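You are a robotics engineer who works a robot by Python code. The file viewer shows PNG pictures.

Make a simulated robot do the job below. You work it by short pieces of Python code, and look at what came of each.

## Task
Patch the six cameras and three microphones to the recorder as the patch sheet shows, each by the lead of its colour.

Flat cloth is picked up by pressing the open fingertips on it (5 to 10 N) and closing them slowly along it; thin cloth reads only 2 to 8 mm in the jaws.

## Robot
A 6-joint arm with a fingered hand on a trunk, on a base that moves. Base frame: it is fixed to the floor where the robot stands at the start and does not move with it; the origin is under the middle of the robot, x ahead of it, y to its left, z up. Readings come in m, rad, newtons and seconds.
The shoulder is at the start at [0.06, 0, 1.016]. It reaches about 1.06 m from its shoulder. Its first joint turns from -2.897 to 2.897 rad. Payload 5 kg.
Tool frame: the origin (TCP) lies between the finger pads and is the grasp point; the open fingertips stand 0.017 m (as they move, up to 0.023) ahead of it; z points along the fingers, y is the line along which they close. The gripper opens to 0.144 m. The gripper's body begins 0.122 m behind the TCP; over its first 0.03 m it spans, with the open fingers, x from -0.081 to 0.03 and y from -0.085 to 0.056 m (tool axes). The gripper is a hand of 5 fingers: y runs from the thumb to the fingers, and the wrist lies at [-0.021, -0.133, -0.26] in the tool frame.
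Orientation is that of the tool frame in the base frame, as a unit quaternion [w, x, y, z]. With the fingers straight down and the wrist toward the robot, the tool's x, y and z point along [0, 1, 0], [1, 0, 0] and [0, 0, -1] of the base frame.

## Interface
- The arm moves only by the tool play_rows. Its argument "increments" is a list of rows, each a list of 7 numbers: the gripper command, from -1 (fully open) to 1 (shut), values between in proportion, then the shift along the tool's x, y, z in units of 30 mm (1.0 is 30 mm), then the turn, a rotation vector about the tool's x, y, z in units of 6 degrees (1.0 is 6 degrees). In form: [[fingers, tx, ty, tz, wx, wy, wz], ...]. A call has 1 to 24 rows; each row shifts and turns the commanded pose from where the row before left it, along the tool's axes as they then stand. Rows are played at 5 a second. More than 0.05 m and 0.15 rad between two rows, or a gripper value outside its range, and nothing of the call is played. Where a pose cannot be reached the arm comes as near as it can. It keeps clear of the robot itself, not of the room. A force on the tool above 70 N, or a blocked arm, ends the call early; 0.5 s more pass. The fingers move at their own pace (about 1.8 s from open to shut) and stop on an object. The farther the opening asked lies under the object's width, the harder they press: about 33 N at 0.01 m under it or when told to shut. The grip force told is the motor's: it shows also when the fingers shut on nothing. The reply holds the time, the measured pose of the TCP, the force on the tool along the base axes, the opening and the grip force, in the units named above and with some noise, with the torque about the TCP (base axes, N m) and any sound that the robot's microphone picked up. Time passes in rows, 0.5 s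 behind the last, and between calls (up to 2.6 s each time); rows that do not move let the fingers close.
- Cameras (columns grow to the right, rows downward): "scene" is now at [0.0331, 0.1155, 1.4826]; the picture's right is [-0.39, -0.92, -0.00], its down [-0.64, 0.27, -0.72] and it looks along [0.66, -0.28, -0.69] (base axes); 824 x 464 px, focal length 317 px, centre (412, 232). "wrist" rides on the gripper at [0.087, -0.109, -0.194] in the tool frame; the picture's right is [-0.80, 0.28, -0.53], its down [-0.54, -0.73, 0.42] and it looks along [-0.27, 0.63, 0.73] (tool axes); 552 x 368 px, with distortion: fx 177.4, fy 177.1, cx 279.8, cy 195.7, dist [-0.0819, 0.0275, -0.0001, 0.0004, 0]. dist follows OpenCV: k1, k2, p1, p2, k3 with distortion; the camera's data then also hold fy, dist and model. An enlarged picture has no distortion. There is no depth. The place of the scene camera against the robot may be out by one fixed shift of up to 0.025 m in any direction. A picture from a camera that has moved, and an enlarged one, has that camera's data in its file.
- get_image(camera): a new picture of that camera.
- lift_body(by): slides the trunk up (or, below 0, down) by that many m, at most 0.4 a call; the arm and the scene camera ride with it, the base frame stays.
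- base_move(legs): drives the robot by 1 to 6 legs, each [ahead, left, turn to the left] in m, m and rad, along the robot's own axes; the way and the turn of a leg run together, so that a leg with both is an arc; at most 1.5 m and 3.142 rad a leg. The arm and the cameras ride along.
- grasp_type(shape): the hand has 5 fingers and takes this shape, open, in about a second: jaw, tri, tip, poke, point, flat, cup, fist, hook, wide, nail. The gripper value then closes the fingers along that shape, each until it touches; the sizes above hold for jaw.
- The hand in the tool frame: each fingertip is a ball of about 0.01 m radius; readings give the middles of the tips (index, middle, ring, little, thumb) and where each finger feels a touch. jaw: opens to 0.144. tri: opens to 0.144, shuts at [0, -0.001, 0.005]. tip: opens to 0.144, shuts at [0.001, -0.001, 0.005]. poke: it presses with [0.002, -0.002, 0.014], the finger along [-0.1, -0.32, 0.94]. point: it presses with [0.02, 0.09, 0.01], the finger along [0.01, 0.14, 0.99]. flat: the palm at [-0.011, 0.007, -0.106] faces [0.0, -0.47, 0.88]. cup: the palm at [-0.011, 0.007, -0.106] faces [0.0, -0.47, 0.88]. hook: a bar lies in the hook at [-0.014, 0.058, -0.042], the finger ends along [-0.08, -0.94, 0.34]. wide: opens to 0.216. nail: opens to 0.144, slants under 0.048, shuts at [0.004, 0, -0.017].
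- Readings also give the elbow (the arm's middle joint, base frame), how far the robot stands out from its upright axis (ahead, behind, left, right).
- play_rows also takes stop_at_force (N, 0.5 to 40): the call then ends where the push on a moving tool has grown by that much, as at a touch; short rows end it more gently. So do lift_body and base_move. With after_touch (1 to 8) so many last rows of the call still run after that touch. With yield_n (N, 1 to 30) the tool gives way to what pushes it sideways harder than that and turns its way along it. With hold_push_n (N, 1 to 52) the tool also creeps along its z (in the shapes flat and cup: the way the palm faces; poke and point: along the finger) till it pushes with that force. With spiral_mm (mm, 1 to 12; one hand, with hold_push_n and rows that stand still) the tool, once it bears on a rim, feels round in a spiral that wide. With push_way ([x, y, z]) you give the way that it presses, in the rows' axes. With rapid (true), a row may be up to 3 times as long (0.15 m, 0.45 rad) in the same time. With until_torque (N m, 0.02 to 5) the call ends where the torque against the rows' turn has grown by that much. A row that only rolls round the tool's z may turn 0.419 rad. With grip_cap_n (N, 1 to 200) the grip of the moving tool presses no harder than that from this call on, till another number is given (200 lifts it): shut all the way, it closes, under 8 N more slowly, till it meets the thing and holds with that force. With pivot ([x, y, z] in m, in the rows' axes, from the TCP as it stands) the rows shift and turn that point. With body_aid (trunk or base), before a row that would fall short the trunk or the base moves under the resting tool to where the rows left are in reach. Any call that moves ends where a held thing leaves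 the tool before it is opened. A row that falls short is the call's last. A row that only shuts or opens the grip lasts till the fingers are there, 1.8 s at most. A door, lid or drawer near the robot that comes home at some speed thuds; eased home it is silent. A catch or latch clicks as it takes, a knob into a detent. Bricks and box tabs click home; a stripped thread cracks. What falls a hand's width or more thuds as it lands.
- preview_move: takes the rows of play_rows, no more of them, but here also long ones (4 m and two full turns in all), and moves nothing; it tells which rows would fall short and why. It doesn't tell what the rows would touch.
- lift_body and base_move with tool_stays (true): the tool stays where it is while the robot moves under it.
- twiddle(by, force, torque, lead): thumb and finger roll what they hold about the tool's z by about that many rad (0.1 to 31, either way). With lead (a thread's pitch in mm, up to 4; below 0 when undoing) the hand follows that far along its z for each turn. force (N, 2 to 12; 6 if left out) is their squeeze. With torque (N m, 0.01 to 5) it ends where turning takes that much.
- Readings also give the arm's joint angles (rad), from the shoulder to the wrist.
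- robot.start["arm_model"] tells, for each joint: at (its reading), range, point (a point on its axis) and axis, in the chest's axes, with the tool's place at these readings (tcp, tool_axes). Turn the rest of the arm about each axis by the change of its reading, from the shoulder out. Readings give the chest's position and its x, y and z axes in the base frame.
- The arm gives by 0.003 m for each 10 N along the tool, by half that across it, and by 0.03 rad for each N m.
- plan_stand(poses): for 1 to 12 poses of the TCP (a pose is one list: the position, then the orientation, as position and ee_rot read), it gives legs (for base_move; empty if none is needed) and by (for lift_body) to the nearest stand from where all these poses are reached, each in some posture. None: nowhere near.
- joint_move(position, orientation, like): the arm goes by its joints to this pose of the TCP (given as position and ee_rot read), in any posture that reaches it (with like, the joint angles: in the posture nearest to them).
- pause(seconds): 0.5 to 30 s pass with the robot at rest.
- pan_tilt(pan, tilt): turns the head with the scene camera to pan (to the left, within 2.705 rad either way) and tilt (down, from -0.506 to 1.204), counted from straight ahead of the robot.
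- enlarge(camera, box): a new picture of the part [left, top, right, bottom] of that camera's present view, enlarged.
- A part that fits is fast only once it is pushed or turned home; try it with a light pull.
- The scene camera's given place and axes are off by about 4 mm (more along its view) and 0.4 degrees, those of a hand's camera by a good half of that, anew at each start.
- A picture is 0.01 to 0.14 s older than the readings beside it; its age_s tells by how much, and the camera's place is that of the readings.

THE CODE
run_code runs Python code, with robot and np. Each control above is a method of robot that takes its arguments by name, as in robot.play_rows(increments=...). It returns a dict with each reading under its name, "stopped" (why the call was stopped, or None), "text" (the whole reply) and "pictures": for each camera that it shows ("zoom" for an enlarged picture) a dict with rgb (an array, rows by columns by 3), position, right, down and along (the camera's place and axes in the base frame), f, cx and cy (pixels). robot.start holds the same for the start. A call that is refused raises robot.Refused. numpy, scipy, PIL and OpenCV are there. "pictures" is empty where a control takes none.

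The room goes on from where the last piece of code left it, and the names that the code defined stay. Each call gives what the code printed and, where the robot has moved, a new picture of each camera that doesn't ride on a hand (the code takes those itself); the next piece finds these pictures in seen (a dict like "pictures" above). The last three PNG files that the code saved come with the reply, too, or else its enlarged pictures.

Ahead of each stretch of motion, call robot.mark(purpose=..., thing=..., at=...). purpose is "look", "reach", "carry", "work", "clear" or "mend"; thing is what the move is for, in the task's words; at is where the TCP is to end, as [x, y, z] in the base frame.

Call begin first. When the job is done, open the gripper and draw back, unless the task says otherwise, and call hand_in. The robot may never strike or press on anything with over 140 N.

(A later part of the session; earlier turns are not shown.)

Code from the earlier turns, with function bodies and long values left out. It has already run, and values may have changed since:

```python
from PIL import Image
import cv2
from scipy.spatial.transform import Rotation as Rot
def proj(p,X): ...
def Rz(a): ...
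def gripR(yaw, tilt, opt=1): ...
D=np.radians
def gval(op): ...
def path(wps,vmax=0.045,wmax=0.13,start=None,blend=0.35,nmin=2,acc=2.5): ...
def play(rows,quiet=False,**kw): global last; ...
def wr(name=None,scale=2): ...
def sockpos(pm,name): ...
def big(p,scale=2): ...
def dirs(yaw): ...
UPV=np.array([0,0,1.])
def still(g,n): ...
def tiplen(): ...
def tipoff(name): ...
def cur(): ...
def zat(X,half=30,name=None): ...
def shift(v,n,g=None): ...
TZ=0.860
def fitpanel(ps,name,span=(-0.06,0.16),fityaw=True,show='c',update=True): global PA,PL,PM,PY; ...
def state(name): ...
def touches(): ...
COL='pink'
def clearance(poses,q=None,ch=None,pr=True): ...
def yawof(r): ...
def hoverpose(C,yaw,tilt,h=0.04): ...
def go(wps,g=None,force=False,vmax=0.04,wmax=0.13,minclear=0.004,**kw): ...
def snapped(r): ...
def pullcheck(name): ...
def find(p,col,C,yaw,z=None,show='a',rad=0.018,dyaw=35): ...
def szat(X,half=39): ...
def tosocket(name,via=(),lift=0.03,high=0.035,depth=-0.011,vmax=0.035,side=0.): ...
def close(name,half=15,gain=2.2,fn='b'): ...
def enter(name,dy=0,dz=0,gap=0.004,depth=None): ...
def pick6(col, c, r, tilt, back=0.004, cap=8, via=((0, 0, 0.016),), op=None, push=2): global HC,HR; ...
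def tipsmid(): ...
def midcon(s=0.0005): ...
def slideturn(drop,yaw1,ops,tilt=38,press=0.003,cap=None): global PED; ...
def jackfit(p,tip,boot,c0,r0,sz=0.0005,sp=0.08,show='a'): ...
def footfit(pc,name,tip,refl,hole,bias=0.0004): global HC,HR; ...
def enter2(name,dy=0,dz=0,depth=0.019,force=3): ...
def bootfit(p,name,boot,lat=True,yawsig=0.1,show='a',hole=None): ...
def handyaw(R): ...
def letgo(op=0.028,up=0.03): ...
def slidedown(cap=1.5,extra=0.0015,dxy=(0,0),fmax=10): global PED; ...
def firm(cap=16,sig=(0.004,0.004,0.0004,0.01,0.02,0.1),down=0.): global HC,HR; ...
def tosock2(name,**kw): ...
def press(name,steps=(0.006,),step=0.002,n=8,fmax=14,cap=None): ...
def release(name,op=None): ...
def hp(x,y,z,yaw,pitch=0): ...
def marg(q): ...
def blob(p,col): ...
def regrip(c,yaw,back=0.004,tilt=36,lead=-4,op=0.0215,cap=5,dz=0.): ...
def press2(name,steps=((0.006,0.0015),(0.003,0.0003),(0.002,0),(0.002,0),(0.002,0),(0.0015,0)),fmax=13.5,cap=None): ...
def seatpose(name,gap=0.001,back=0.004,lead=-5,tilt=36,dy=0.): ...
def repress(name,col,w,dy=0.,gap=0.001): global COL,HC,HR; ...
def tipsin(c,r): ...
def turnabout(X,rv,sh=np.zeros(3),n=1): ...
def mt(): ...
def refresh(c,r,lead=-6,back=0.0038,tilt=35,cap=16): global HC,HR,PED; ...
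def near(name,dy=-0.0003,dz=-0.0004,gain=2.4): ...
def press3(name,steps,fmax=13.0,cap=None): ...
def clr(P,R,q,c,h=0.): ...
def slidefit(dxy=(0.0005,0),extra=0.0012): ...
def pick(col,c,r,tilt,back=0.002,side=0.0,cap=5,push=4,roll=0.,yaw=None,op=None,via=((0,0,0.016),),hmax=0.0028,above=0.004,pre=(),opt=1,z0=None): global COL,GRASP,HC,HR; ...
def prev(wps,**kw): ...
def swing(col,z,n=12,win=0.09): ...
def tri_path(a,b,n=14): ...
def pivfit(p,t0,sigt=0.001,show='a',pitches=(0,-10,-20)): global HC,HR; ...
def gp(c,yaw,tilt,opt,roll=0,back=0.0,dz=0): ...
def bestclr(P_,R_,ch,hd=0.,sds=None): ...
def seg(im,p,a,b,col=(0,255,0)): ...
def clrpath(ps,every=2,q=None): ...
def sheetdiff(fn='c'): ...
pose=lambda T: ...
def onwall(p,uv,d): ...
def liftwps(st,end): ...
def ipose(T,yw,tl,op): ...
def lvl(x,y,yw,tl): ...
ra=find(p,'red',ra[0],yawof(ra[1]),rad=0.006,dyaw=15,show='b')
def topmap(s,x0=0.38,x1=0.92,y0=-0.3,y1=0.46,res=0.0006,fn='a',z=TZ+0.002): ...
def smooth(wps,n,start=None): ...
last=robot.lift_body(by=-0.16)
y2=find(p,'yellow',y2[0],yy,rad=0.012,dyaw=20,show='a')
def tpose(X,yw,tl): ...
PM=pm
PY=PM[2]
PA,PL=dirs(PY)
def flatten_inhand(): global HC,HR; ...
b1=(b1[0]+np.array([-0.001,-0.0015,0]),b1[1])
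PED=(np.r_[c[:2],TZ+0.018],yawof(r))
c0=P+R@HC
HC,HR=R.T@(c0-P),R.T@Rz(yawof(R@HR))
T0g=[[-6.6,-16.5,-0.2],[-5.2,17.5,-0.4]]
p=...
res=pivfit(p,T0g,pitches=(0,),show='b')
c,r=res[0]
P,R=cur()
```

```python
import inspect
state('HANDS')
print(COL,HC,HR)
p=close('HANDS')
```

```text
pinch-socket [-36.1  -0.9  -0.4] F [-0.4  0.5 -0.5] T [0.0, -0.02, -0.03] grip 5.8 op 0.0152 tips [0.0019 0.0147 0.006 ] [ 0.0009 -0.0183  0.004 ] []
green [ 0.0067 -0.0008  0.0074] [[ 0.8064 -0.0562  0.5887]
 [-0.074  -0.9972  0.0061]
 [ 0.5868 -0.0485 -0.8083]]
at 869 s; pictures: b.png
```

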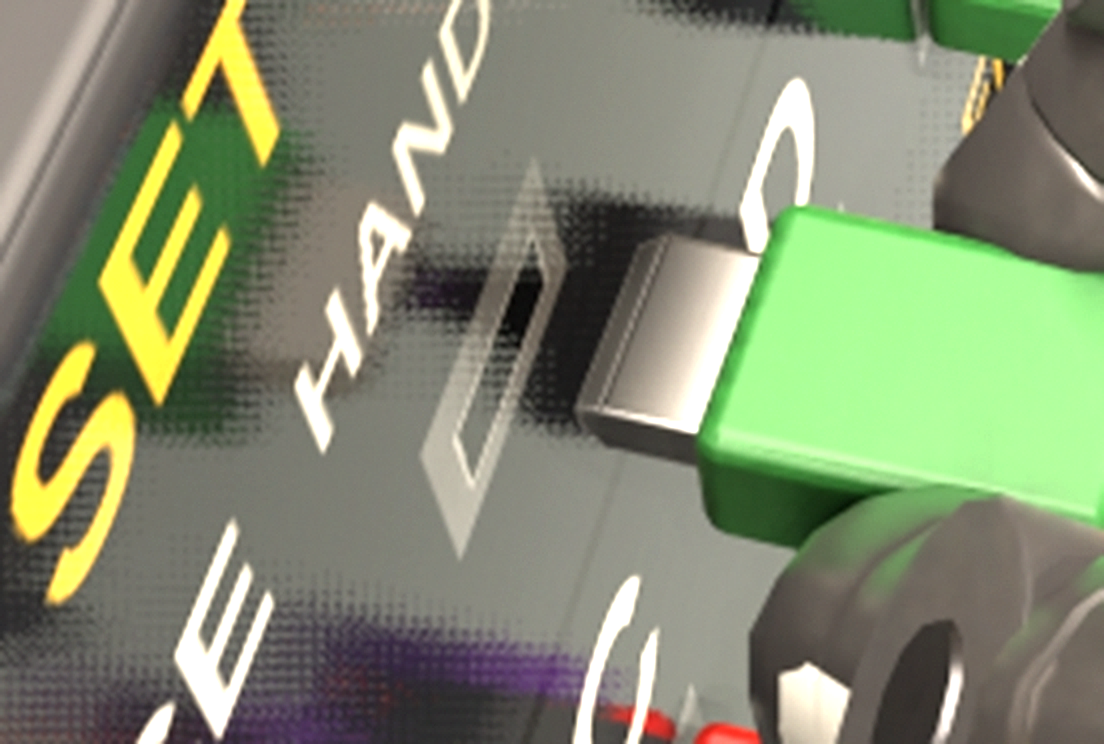

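```python
for i in range(2): robot.get_image(camera='wrist')
P,R=cur();p=zat(P+R@(HC+HR[:,0]*0.008),34)
res=pivfit(p,T0g,pitches=(0,))
c,r=res[0]
print((np.array([PA,PL,UPV])@(c+r[:,0]*tiplen()-sockpos(PM,'HANDS'))*1000).round(1), np.degrees(PY))
```

```text
green centre [0.8308 0.1112 0.9967] yaw,pitch(down+),roll [ 4.4 -6.6  2.1] n [436] rms mm [0.18] moved mm [-0.5 -0.3  1. ]
   tips in plug (index, thumb) [[-5.6, -15.4, -0.6], [-5.3, 17.6, -0.8]] grip 5.8
[-8.  -1.6  3.8] 5.035252035045985
at 869 s; pictures: a.png
```

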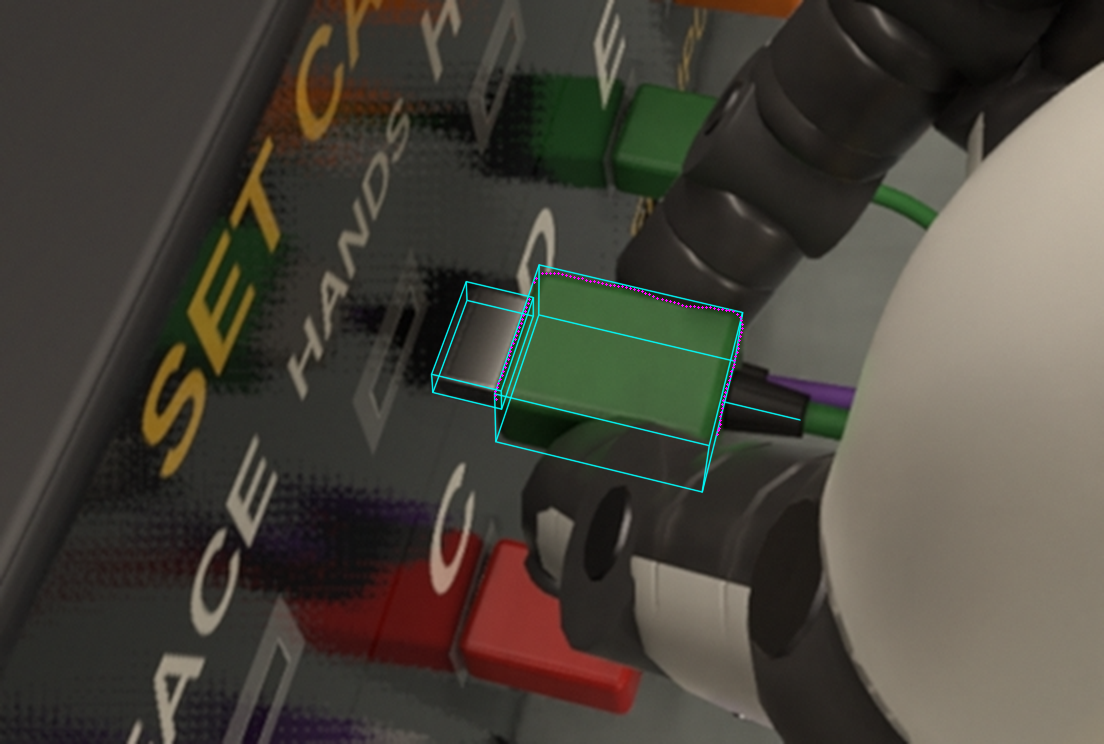

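```python
P,R=cur();T=np.array(last['fingertips'])[[0,4]]@R.T+P
r2=Rz(D(4.5))@Rot.from_rotvec([0,D(-4.5),0]).as_matrix()@Rot.from_rotvec([D(1.2),0,0]).as_matrix()
c2=c-UPV*0.0003
HC,HR=R.T@(c2-P),R.T@r2
print(tipoff('HANDS').round(1))
p=near('HANDS',dy=-0.0002,dz=-0.0002)
for i in range(2): robot.get_image(camera='wrist')
P,R=cur();p=zat(P+R@(HC+HR[:,0]*0.008),34)
res=pivfit(p,T0g,pitches=(0,))
c,r=res[0]
print((np.array([PA,PL,UPV])@(c+r[:,0]*tiplen()-sockpos(PM,'HANDS'))*1000).round(1))
pz=zat(sockpos(PM,'HANDS')+0.04*UPV-0.025*PL,62);pm=fitpanel(pz,'HANDS',span=(-0.07,0.14),show=None,update=False)
```

```text
[-7.9 -1.5  2.7]
[-2.4 -0.3  0.3] 6.4
green centre [0.8359 0.1129 0.9958] yaw,pitch(down+),roll [ 4.9 -1.6  0.7] n [433] rms mm [0.19] moved mm [-0.4 -0.3  0.6]
   tips in plug (index, thumb) [[-5.6, -15.4, -0.6], [-5.4, 17.7, -0.9]] grip 6.4
[-2.6 -0.2  1. ]
panel fit at HANDS back 1.1 left -0.2 mm, yaw 4.93 deg, corr 0.41
at 870 s; pictures: scene, b.png, a.png
```

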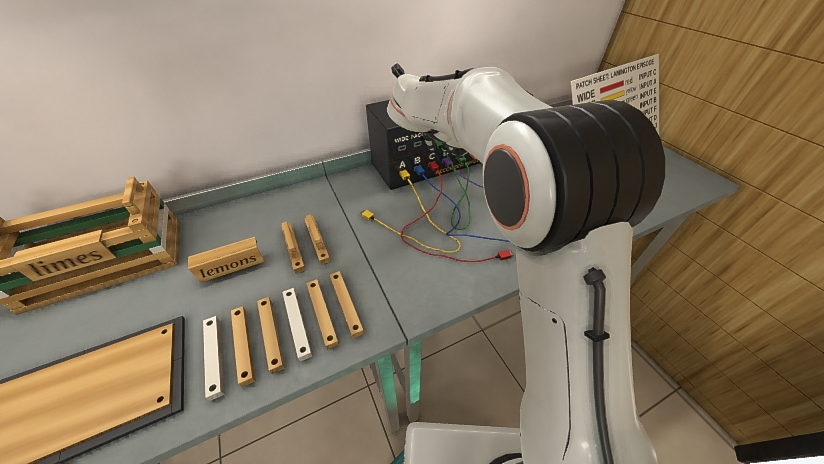

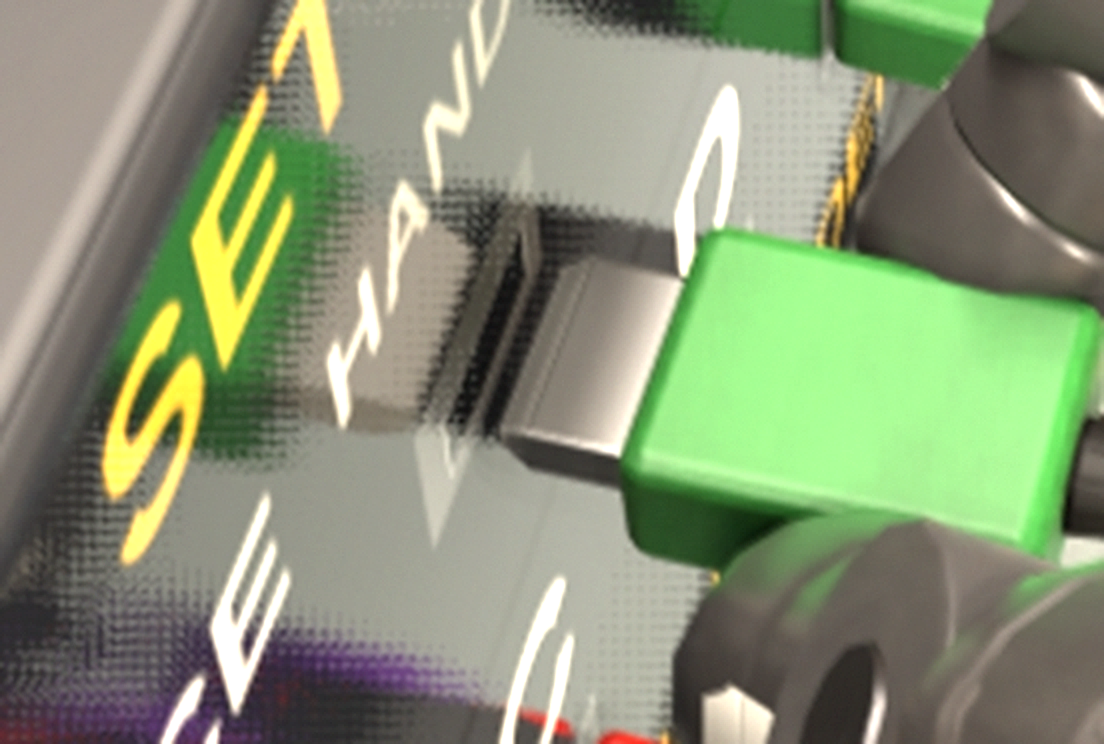

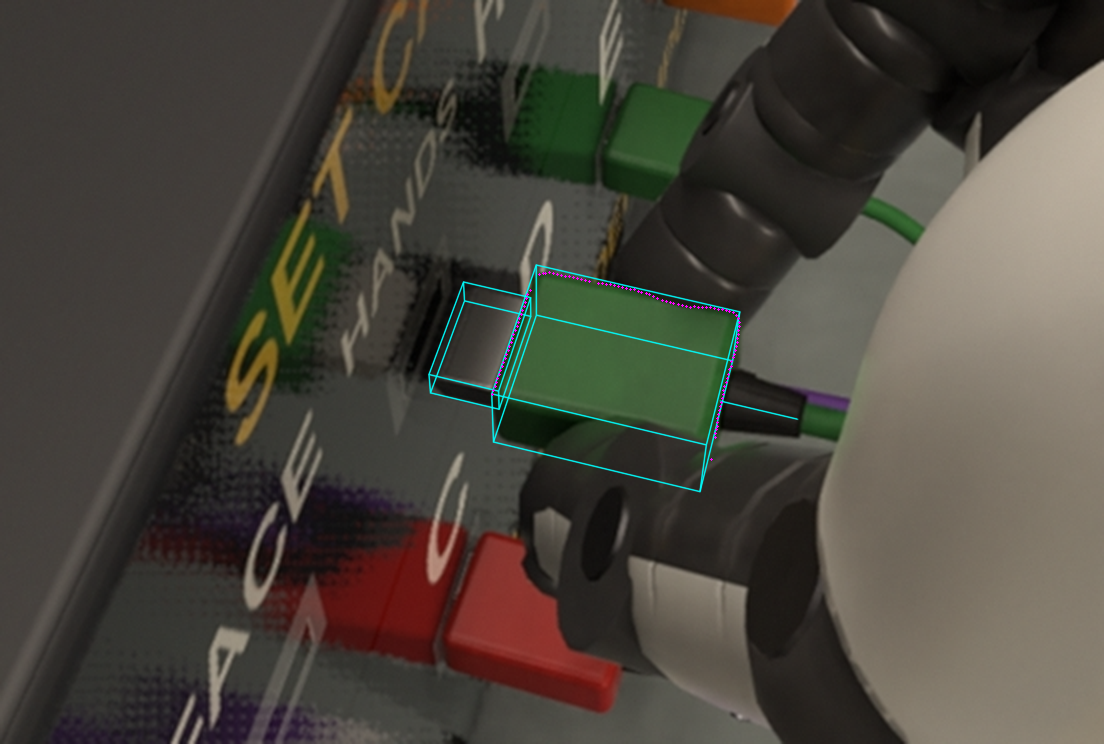

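```python
p=close('HANDS',half=13,gain=2.8)
im=np.array(Image.open('b.png'))
S=sockpos(pm,'HANDS')
def poly(im,pts,col):
    uv=(proj(p,np.array(pts))*2).astype(np.int32);cv2.polylines(im,[uv.reshape(-1,1,2)],True,col,1,cv2.LINE_AA)
for w,h,col in((0.0075,0.0028,(0,255,255)),):
    poly(im,[S+PL*a*w+UPV*b*h for a,b in((1,1),(1,-1),(-1,-1),(-1,1))],col)
t=c+r[:,0]*tiplen()
poly(im,[t+r[:,1]*a*0.007+r[:,2]*b*0.00225 for a,b in((1,1),(1,-1),(-1,-1),(-1,1))],(255,0,0))
tm=t+PA*2*((S-t)@PA)
poly(im,[tm+r[:,1]*a*0.007+r[:,2]*b*0.00225 for a,b in((1,1),(1,-1),(-1,-1),(-1,1))],(255,255,0))
Image.fromarray(im).save('a.png')
print((np.array([PA,PL,UPV])@(t-S)*1000).round(1))
```

```text
[-3.7  0.   1. ]
at 870 s; pictures: b.png, a.png
```

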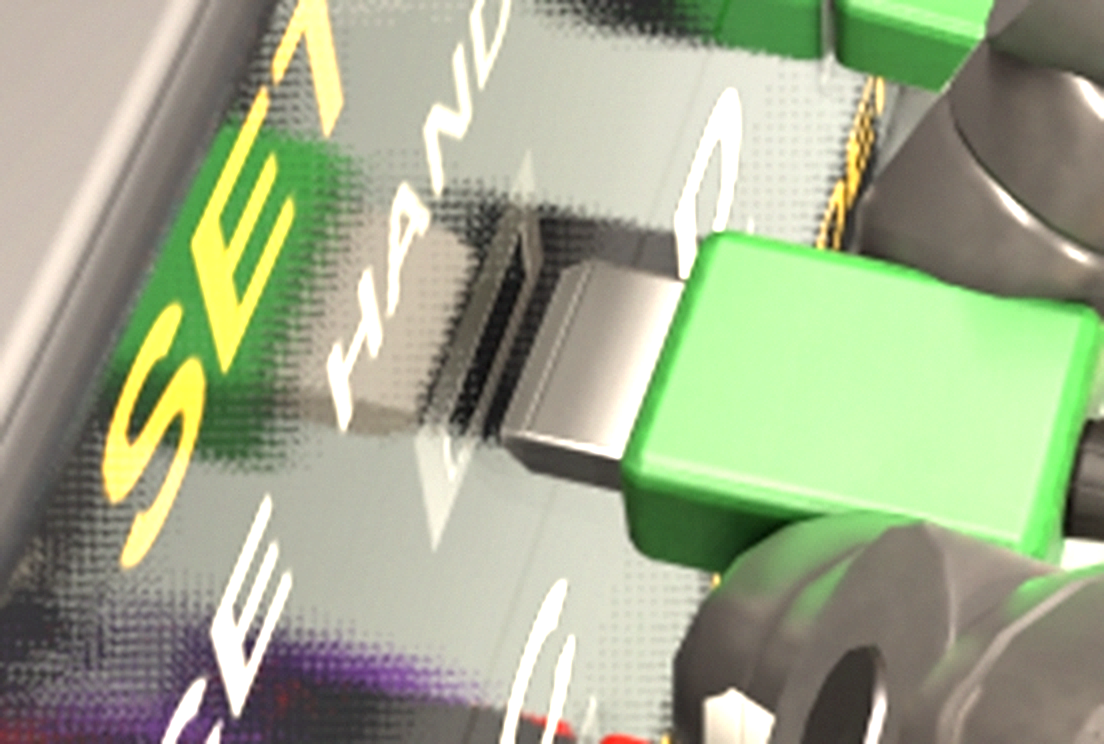

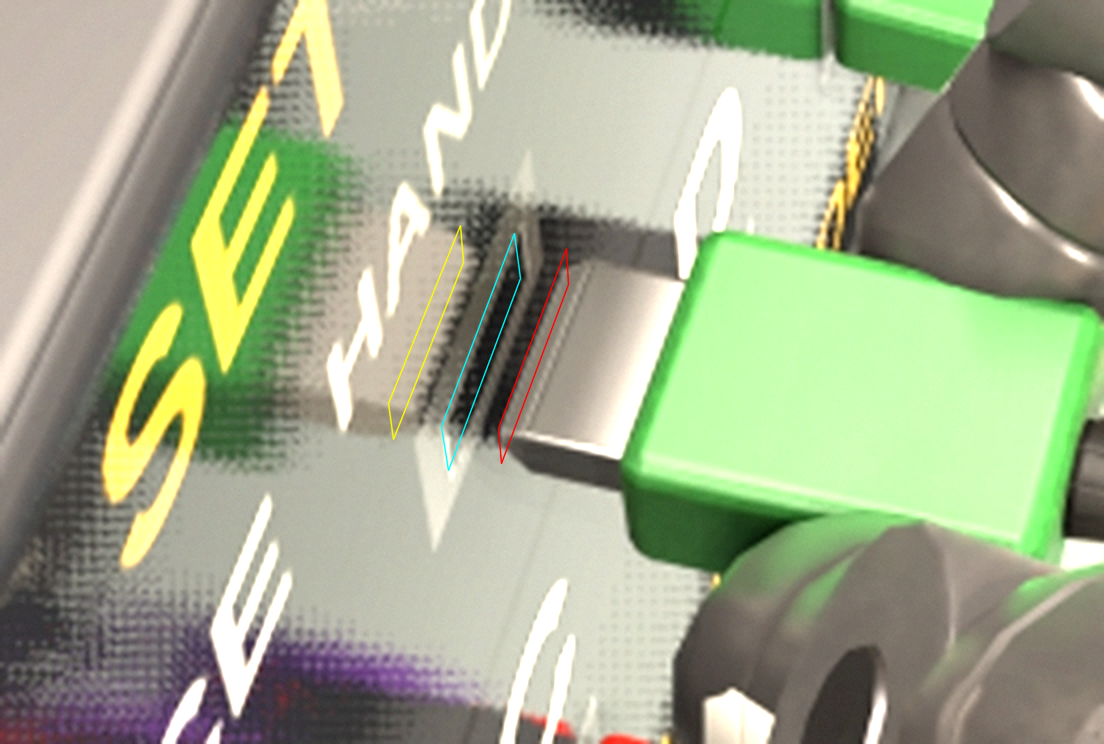

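```python
PM=pm;PY=PM[2];PA,PL=dirs(PY)
P,R=cur();HC,HR=R.T@(c-UPV*0.0005-P),R.T@r
r_=enter('HANDS',0.0,-0.0003,gap=0.003)
for i in range(2): robot.get_image(camera='wrist')
p=close('HANDS',half=17,gain=2.2)
```

```text
False [ 2.3 -0.3  0.7]
pinch-socket [-26.    0.2  -0.7] F [-3.4 -1.  -1. ] T [0.0, -0.01, 0.02] grip 11.8 op 0.0146 tips [0.0016 0.0162 0.0057] [ 0.0003 -0.0178  0.0043] []
at 872 s; pictures: scene, b.png
```

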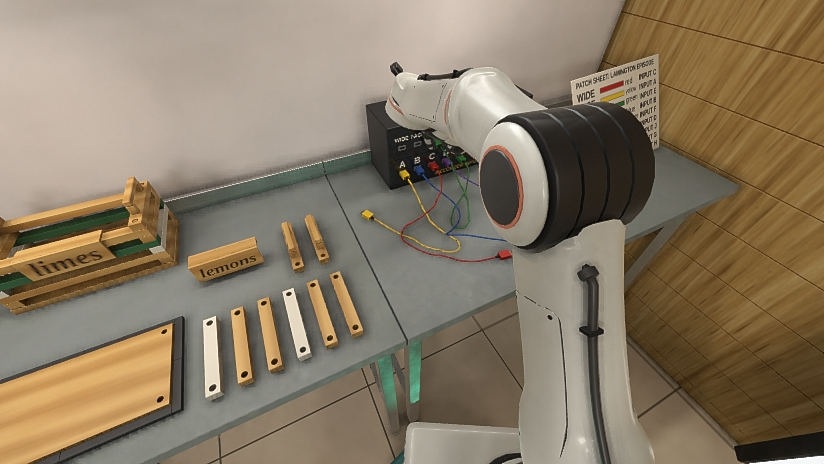

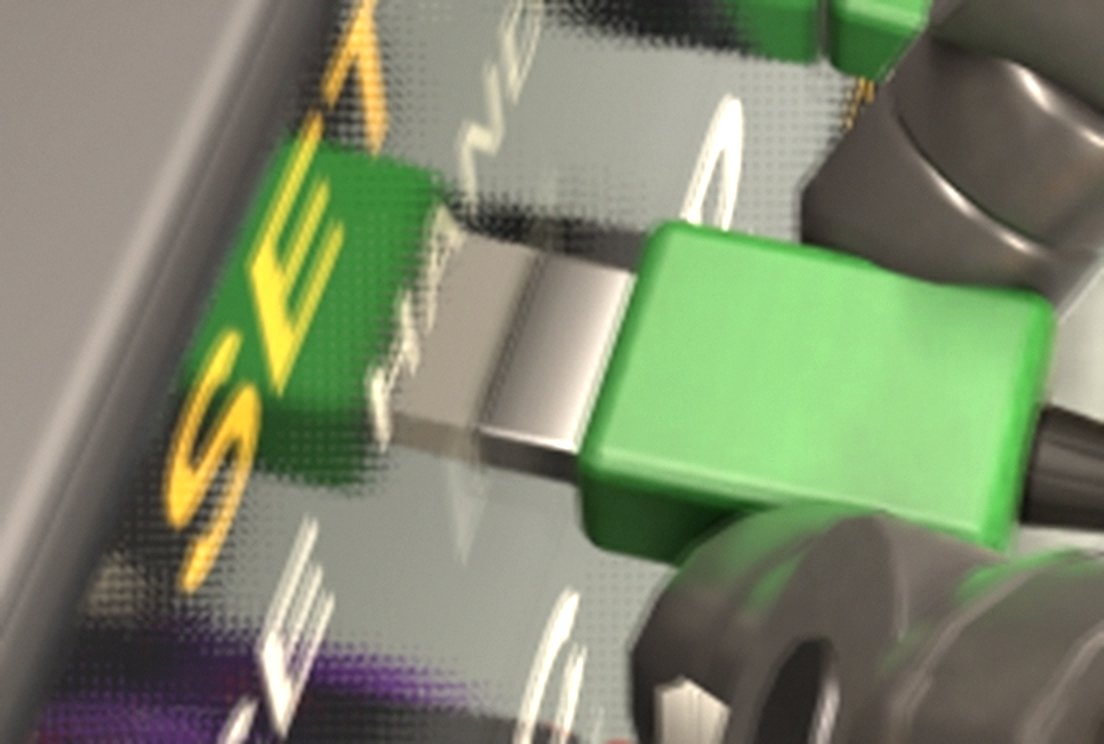

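```python
ok=press3('HANDS',((0.005,0.0005),),cap=16)
for i in range(2): robot.get_image(camera='wrist')
p=close('HANDS',half=17,gain=2.2)
```

```text
pinch-socket [-22.4  -1.3  -1.9] F [-9.6 -0.8  0. ] T [0.04, 0.02, 0.01] grip 16.0 op 0.014 tips [0.0007 0.0151 0.0061] [-0.0012 -0.017   0.0029] []
NO SNAP [ 6.  -1.8 -0.6]
at 872 s; pictures: scene, b.png
```

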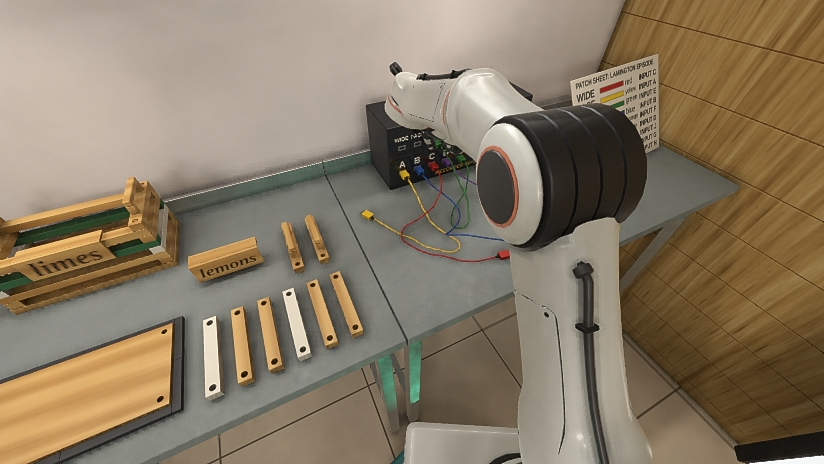

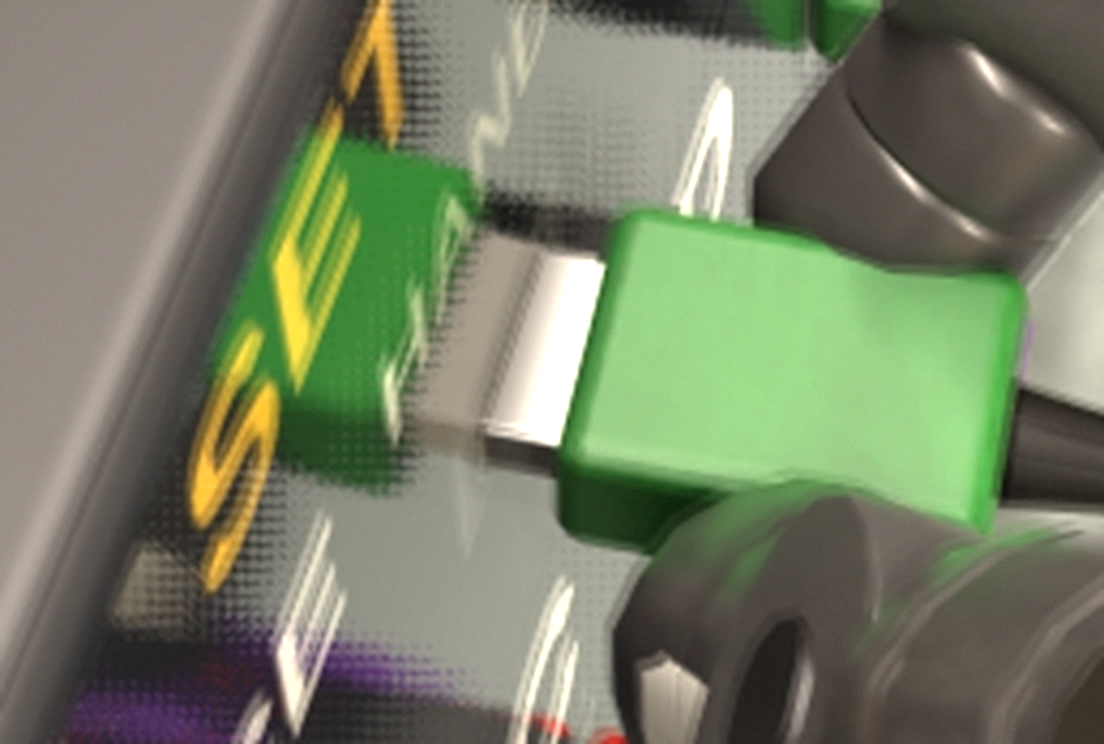

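```python
for i in range(2): robot.get_image(camera='wrist')
P,R=cur();p=zat(P+R@(HC+HR[:,0]*0.008),34)
res=pivfit(p,T0g,pitches=(0,10,-10))
for c,r in res: print((np.array([PA,PL,UPV])@(c+r[:,0]*tiplen()-sockpos(PM,'HANDS'))*1000).round(1))
print(last['touch'], last['ft_force'])
```

```text
green centre [0.8422 0.1117 0.9941] yaw,pitch(down+),roll [ 6.9 -0.6  1.3] n [422] rms mm [0.29] moved mm [-1.4 -0.1  0.4]
   tips in plug (index, thumb) [[-4.4, -15.1, -0.7], [-4.4, 17.2, -0.7]] grip 16.0
green centre [0.8422 0.1117 0.9941] yaw,pitch(down+),roll [ 6.9 -0.6  1.3] n [422] rms mm [0.29] moved mm [-1.6 -0.1  1.2]
   tips in plug (index, thumb) [[-4.4, -15.1, -0.7], [-4.4, 17.2, -0.7]] grip 16.0
green centre [0.8425 0.1123 0.9947] yaw,pitch(down+),roll [ 9.1 -8.3  1.2] n [441] rms mm [0.36] moved mm [-0.9  0.6  0.2]
   tips in plug (index, thumb) [[-5.6, -15.5, -0.6], [-4.3, 16.7, -0.7]] grip 16.0
[ 2.5 -0.9 -1.1]
[ 2.5 -0.9 -1.1]
[2.6 0.6 2.5]
[[0.0013, 0.01, 0.0051], None, None, None, [-0.0012, -0.0095, 0.0041]] [-9.5, -1.6, 0.0]
at 872 s; pictures: a.png
```

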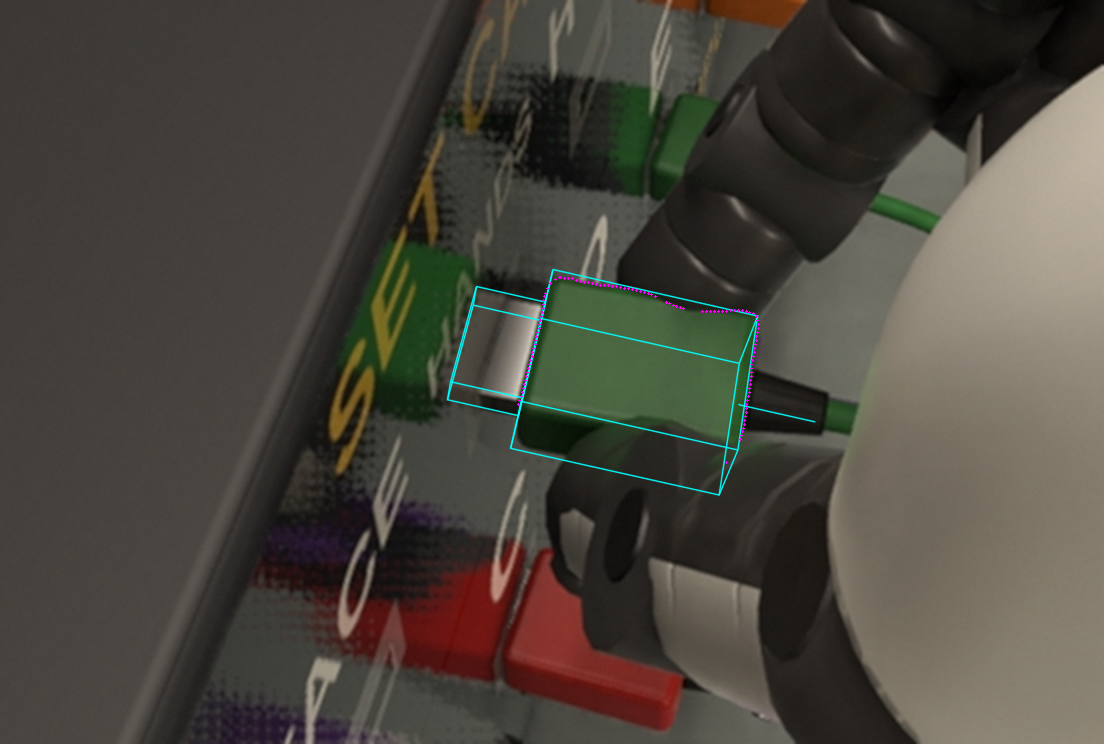

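```python
r_=play(shift(PA*0.003+PL*0.0012+UPV*0.0008,1)+still(1,1),quiet=True);state('HANDS');print(snapped(r_))
for i in range(2): robot.get_image(camera='wrist')
P,R=cur();p=zat(P+R@(HC+HR[:,0]*0.008),24)
Image.fromarray(np.clip(big(p).astype(float)*2,0,255).astype(np.uint8)).save('b.png')
```

```text
pinch-socket [-21.6   0.1  -1.6] F [-11.6  -2.2   0.1] T [0.0, 0.02, -0.03] grip 16.3 op 0.0133 tips [0.0002 0.016  0.0065] [-0.0012 -0.0158  0.0032] []
False
at 873 s; pictures: scene, b.png
```

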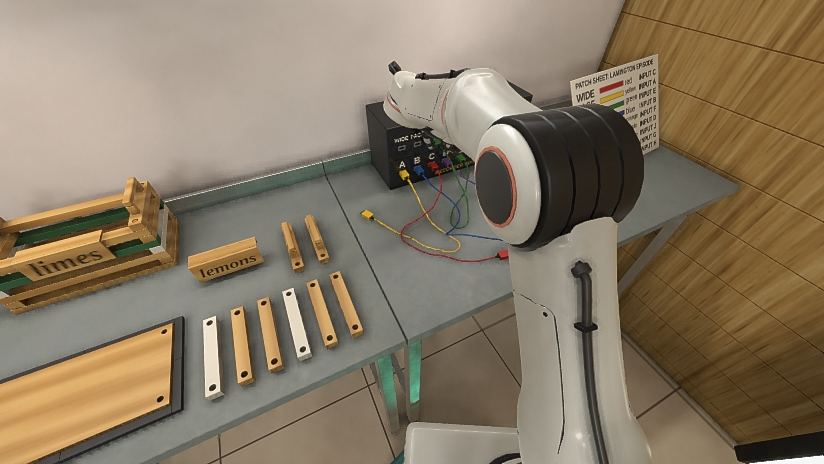

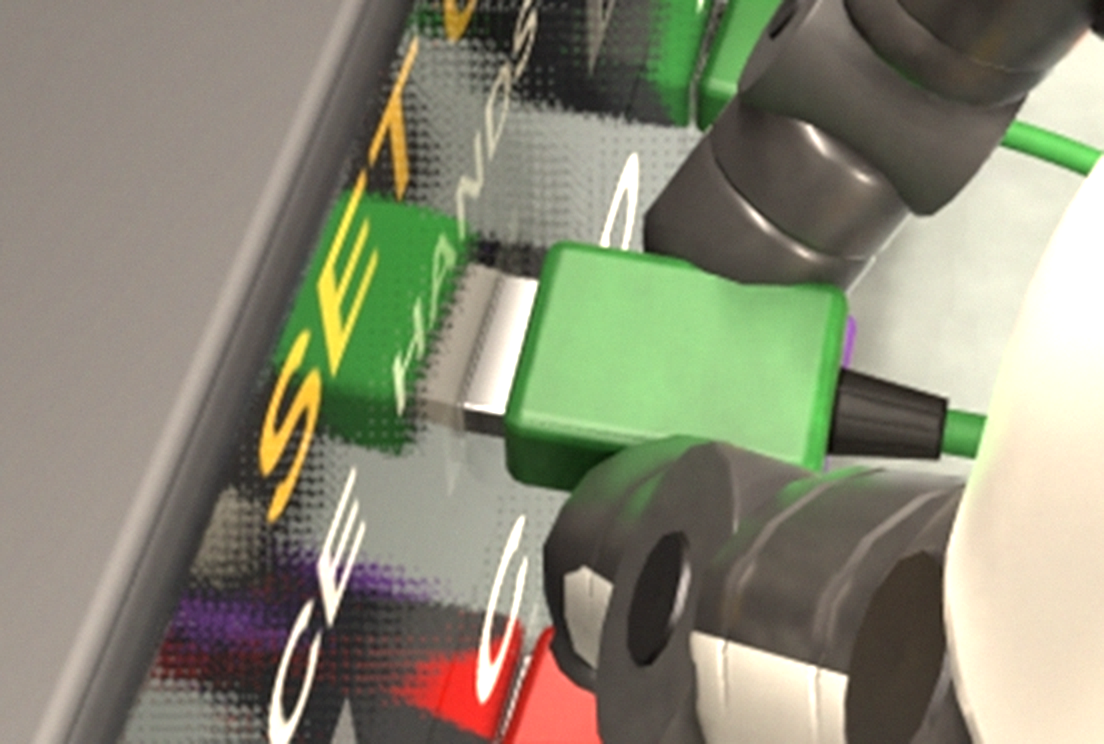

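```python
ok=press3('HANDS',((0.003,0.0),(0.0025,0),(0.002,0)),fmax=15)
for i in range(2): robot.get_image(camera='wrist')
P,R=cur();p=zat(P+R@(HC+HR[:,0]*0.008),24)
Image.fromarray(np.clip(big(p).astype(float)*2,0,255).astype(np.uint8)).save('b.png')
```

```text
pinch-socket [-18.    0.2  -0.3] F [-11.5  -1.9   0.1] T [0.03, 0.03, -0.05] grip 15.9 op 0.0127 tips [0.0002 0.016  0.0065] [-0.0007 -0.0175  0.0032] ['heard: snap']
snap [10.4 -0.3  0.9]
at 873 s; pictures: scene, b.png
```

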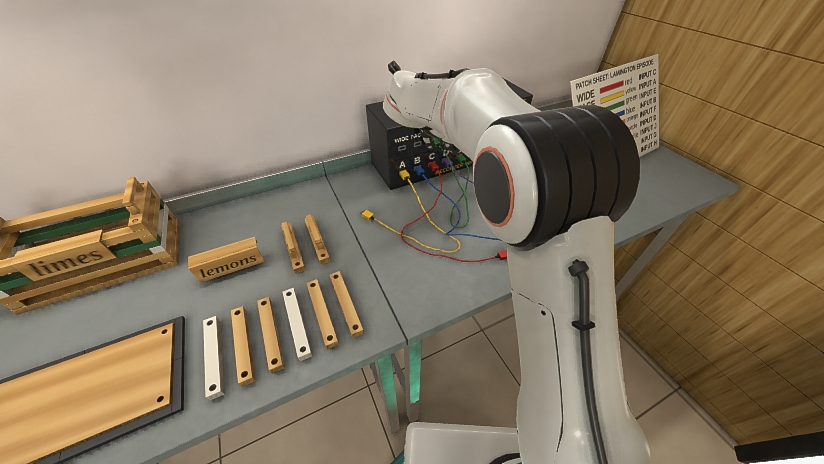

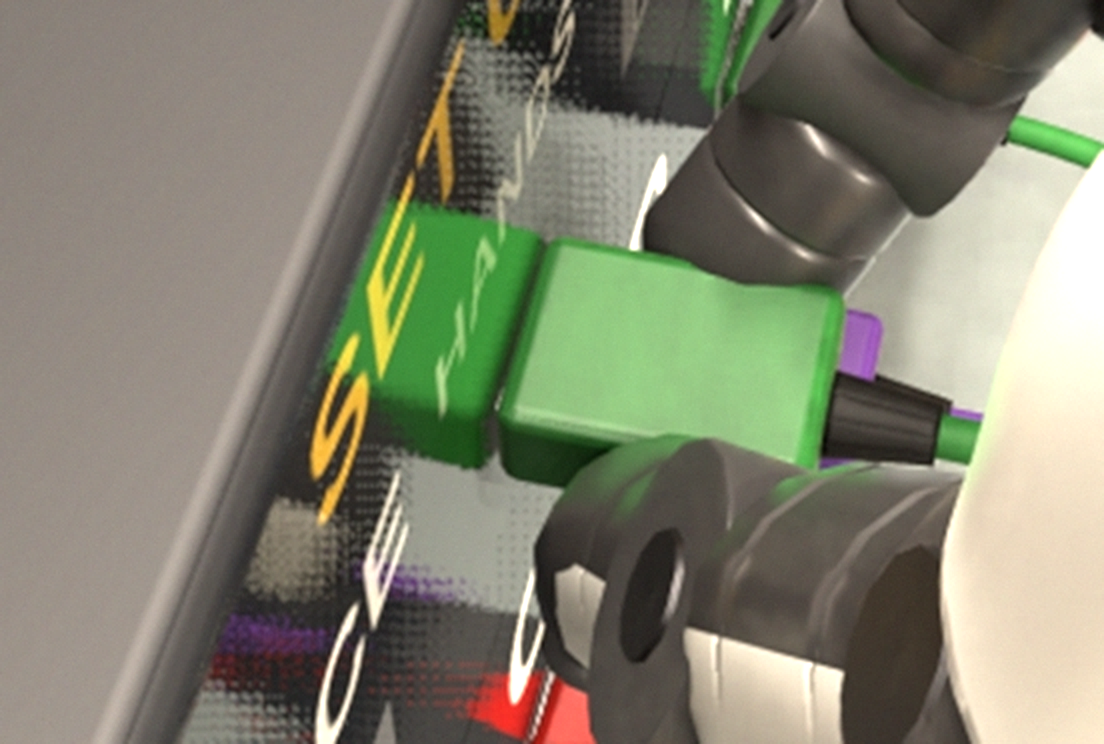

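```python
ok=pullcheck('HANDS');print(ok)
for i in range(2): robot.get_image(camera='wrist')
P,R=cur();p=zat(P+R@(HC+HR[:,0]*0.008),24)
Image.fromarray(np.clip(big(p).astype(float)*2,0,255).astype(np.uint8)).save('b.png')
print(b1, ra, y2)
```

```text
pinch-socket [-20.2   1.9  -0.3] F [ 0.3 -2.4 -0.7] T [0.01, -0.06, 0.03] grip 15.8 op 0.013 tips [0.0002 0.016  0.0065] [ 0.0012 -0.0165  0.0044] []
pinch-socket [-21.1   2.   -1.2] F [ 3.6 -2.9 -0.8] T [-0.04, -0.02, 0.01] grip 15.9 op 0.0129 tips [0.0002 0.016  0.0065] [ 0.0026 -0.0168  0.0042] []
True
(array([ 0.5199, -0.07  ,  0.866 ]), array([[-0.1063,  0.9943,  0.    ],
       [-0.9943, -0.1063,  0.    ],
       [ 0.    , -0.    ,  1.    ]])) (array([ 0.9876, -0.6066,  0.866 ]), array([[ 0.9158,  0.4016, -0.0001],
       [-0.4016,  0.9158, -0.0001],
       [ 0.0001,  0.0001,  1.    ]])) (array([0.7644, 0.3449, 0.866 ]), array([[ 0.8768, -0.4808, -0.    ],
       [ 0.4808,  0.8768,  0.    ],
       [-0.    , -0.    ,  1.    ]]))
at 874 s; pictures: scene, b.png
```

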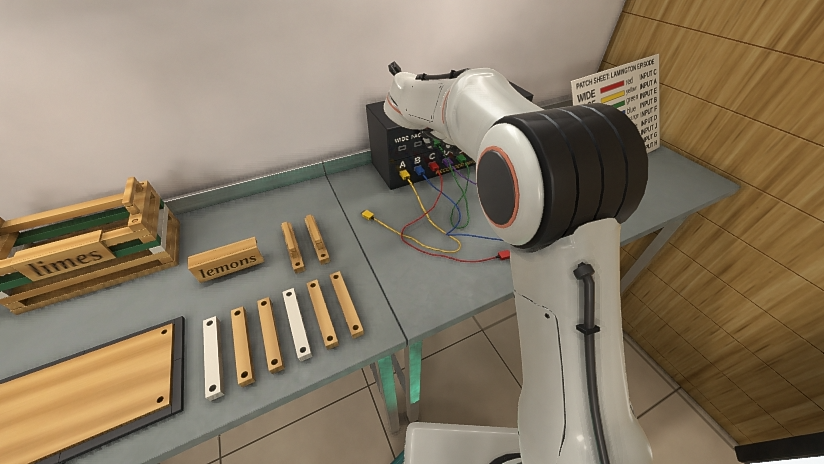

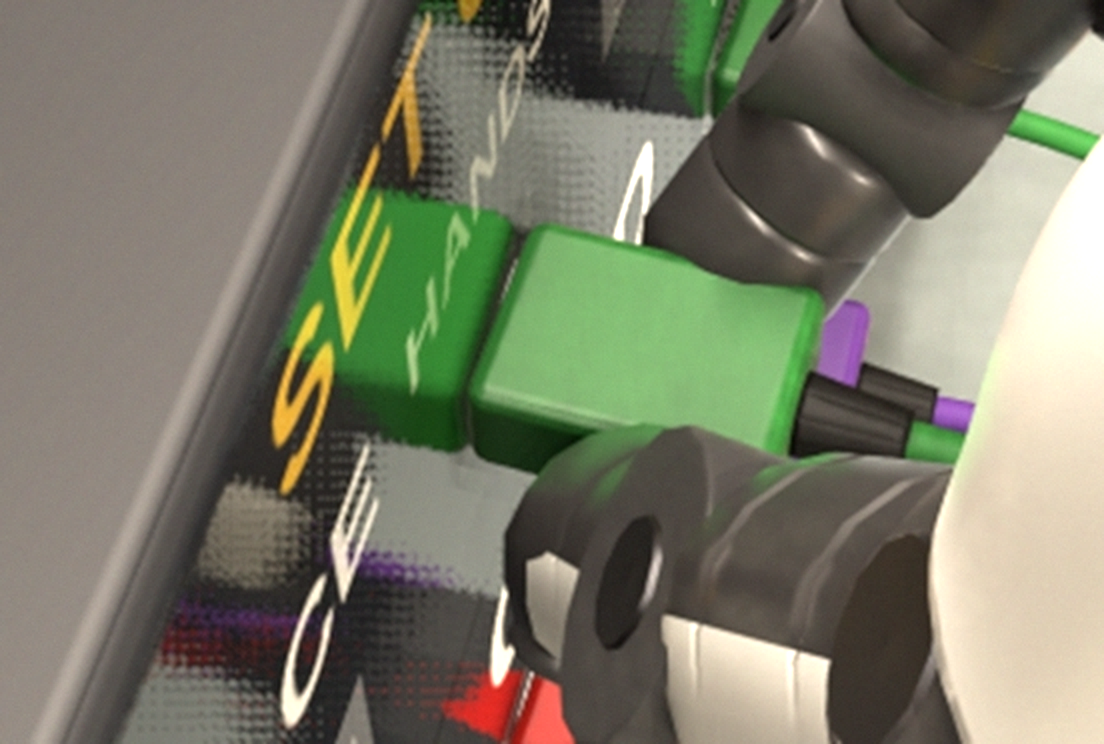

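```python
P,R=cur();w=(P-R[:,2]*0.035+UPV*0.004,R)
hv=hoverpose(b1[0],D(-96-3),D(36),0.03)
mid=(np.array([0.66,0.06,1.04]),gripR(D(-35),D(36)))
mid2=(hv[0]+np.array([0.01,0.015,0.05]),gripR(D(-92),D(36)))
ps=path([w,mid,mid2,hv],vmax=0.04);best,we,q=clearance(ps);print(len(ps))
if we<0.002 and min(v[0] for v in best.values())>0.0:
    w=release('HANDS',op=0.026)
    robot.mark(purpose='reach',thing='free blue plug on the table',at=list(map(float,hv[0])))
    r_=go([w,mid,mid2,hv],g=gval(0.026),minclear=0.0)
    wr();wr('c');p=zat(b1[0],30);b1=find(p,'blue',b1[0],D(-96))
```

```text
ikerr 0.0000 maxdj 0.10 q [-0.1   0.71  0.    1.34 -1.35  2.15  2.56] j2min 0.27 {'panel': (0.016, 'ttip', 0), 'table': (0.047, 'iDIP', 16)}
17
ikerr 0.0000 maxdj 0.10 q [-0.1   0.72  0.    1.34 -1.35  2.15  2.56] j2min 0.27 {'panel': (0.017, 'ttip', 0), 'table': (0.047, 'iDIP', 16)}
t 880.3 | position [0.5312, -0.0524, 0.908] | ee_rot [-0.236, -0.619, 0.721, -0.202] | ft_force [-0.6, -0.1, -0.4] | ft_torque [0.03, 0.01, 0.01] | opening 0.0278 | finger_force 0.1 | joint angles [-0.103, 0.712, 0.0, 1.34, -1.353, 2.149, 2.555]
   > joints allow a turn about the tool's z of: [0.524, -3.142]
   tips [0.0003, 0.023, 0.0059] [-0.001, -0.0239, 0.0045] stopped: None
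   coarse score 0.90 moved mm [-7.9 11.   0. ]
blue centre [ 0.5115 -0.0595  0.866 ] yaw,pitch(down+),roll [-97.1  -0.   -0. ] n [683] rms mm [0.21] moved mm [ 0.5 -0.5 -0. ]
at 880 s; pictures: scene, c.png, a.png
```

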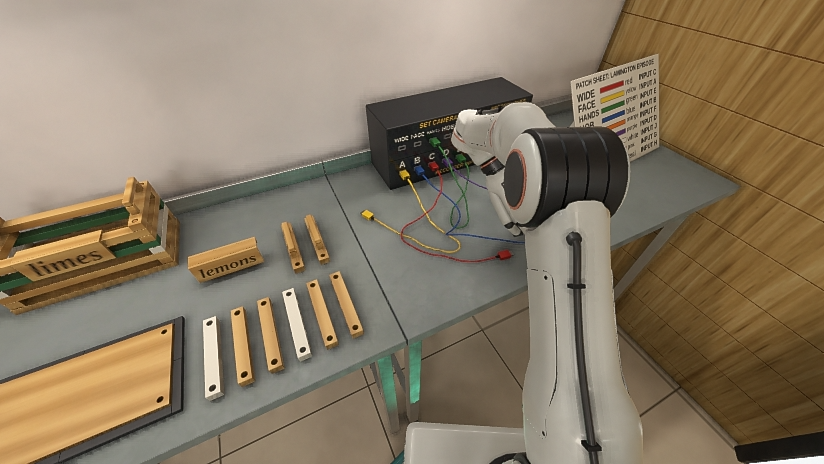

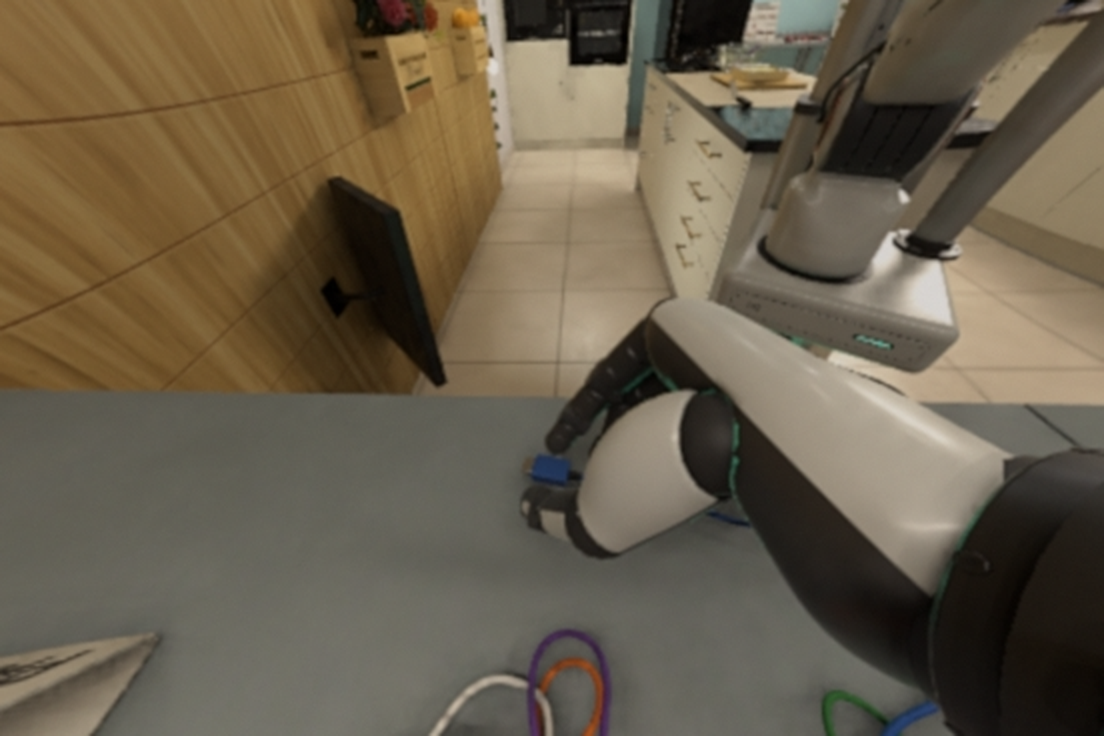

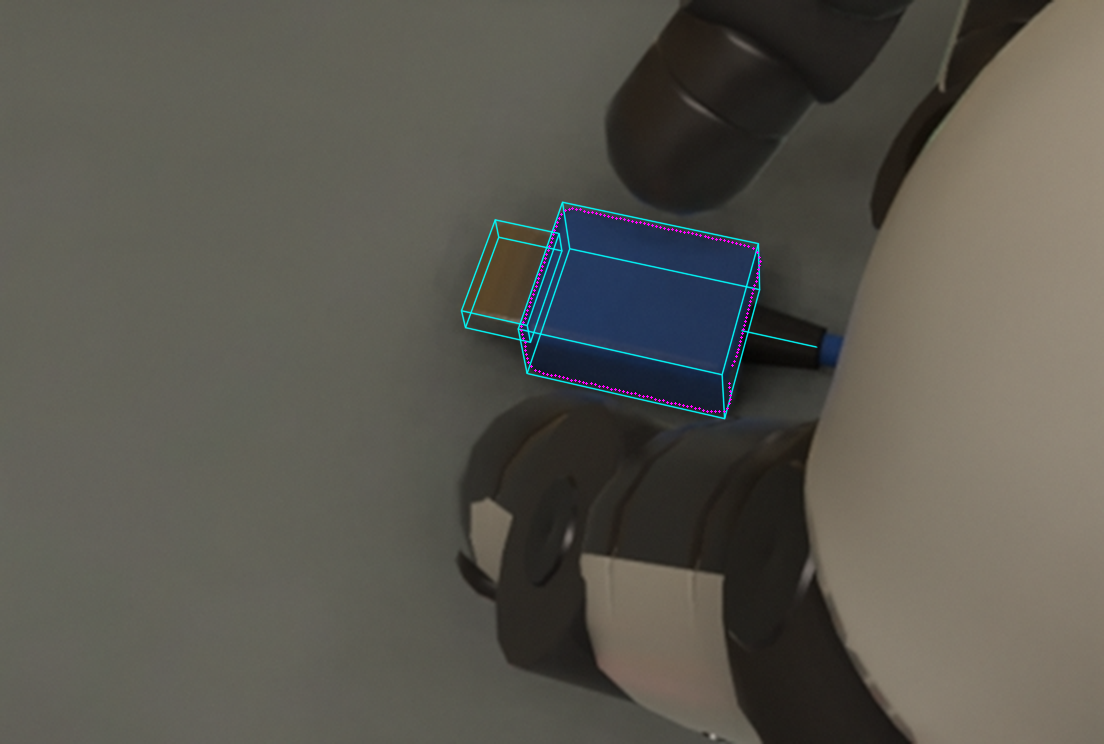

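```python
ps_=szat(np.array([0.506,0.069,0.866]))
ra=find(ps_,'red',np.array([0.506,0.069,0.866]),D(-95),show='a',rad=0.03)
ps2=szat(y2[0])
y2n=find(ps2,'yellow',y2[0],yawof(y2[1]),show='b',rad=0.03)
```

```text
   coarse score 0.94 moved mm [2.5 3.3 0. ]
red centre [0.5087 0.0722 0.866 ] yaw,pitch(down+),roll [-94.6  -0.   -0. ] n [391] rms mm [0.15] moved mm [0.  0.2 0. ]
   coarse score 0.91 moved mm [-0.3  0.3  0. ]
yellow centre [0.764  0.3453 0.866 ] yaw,pitch(down+),roll [31.4 -0.   0. ] n [314] rms mm [0.12] moved mm [-0.   0.1  0. ]
at 880 s; pictures: a.png, b.png
```

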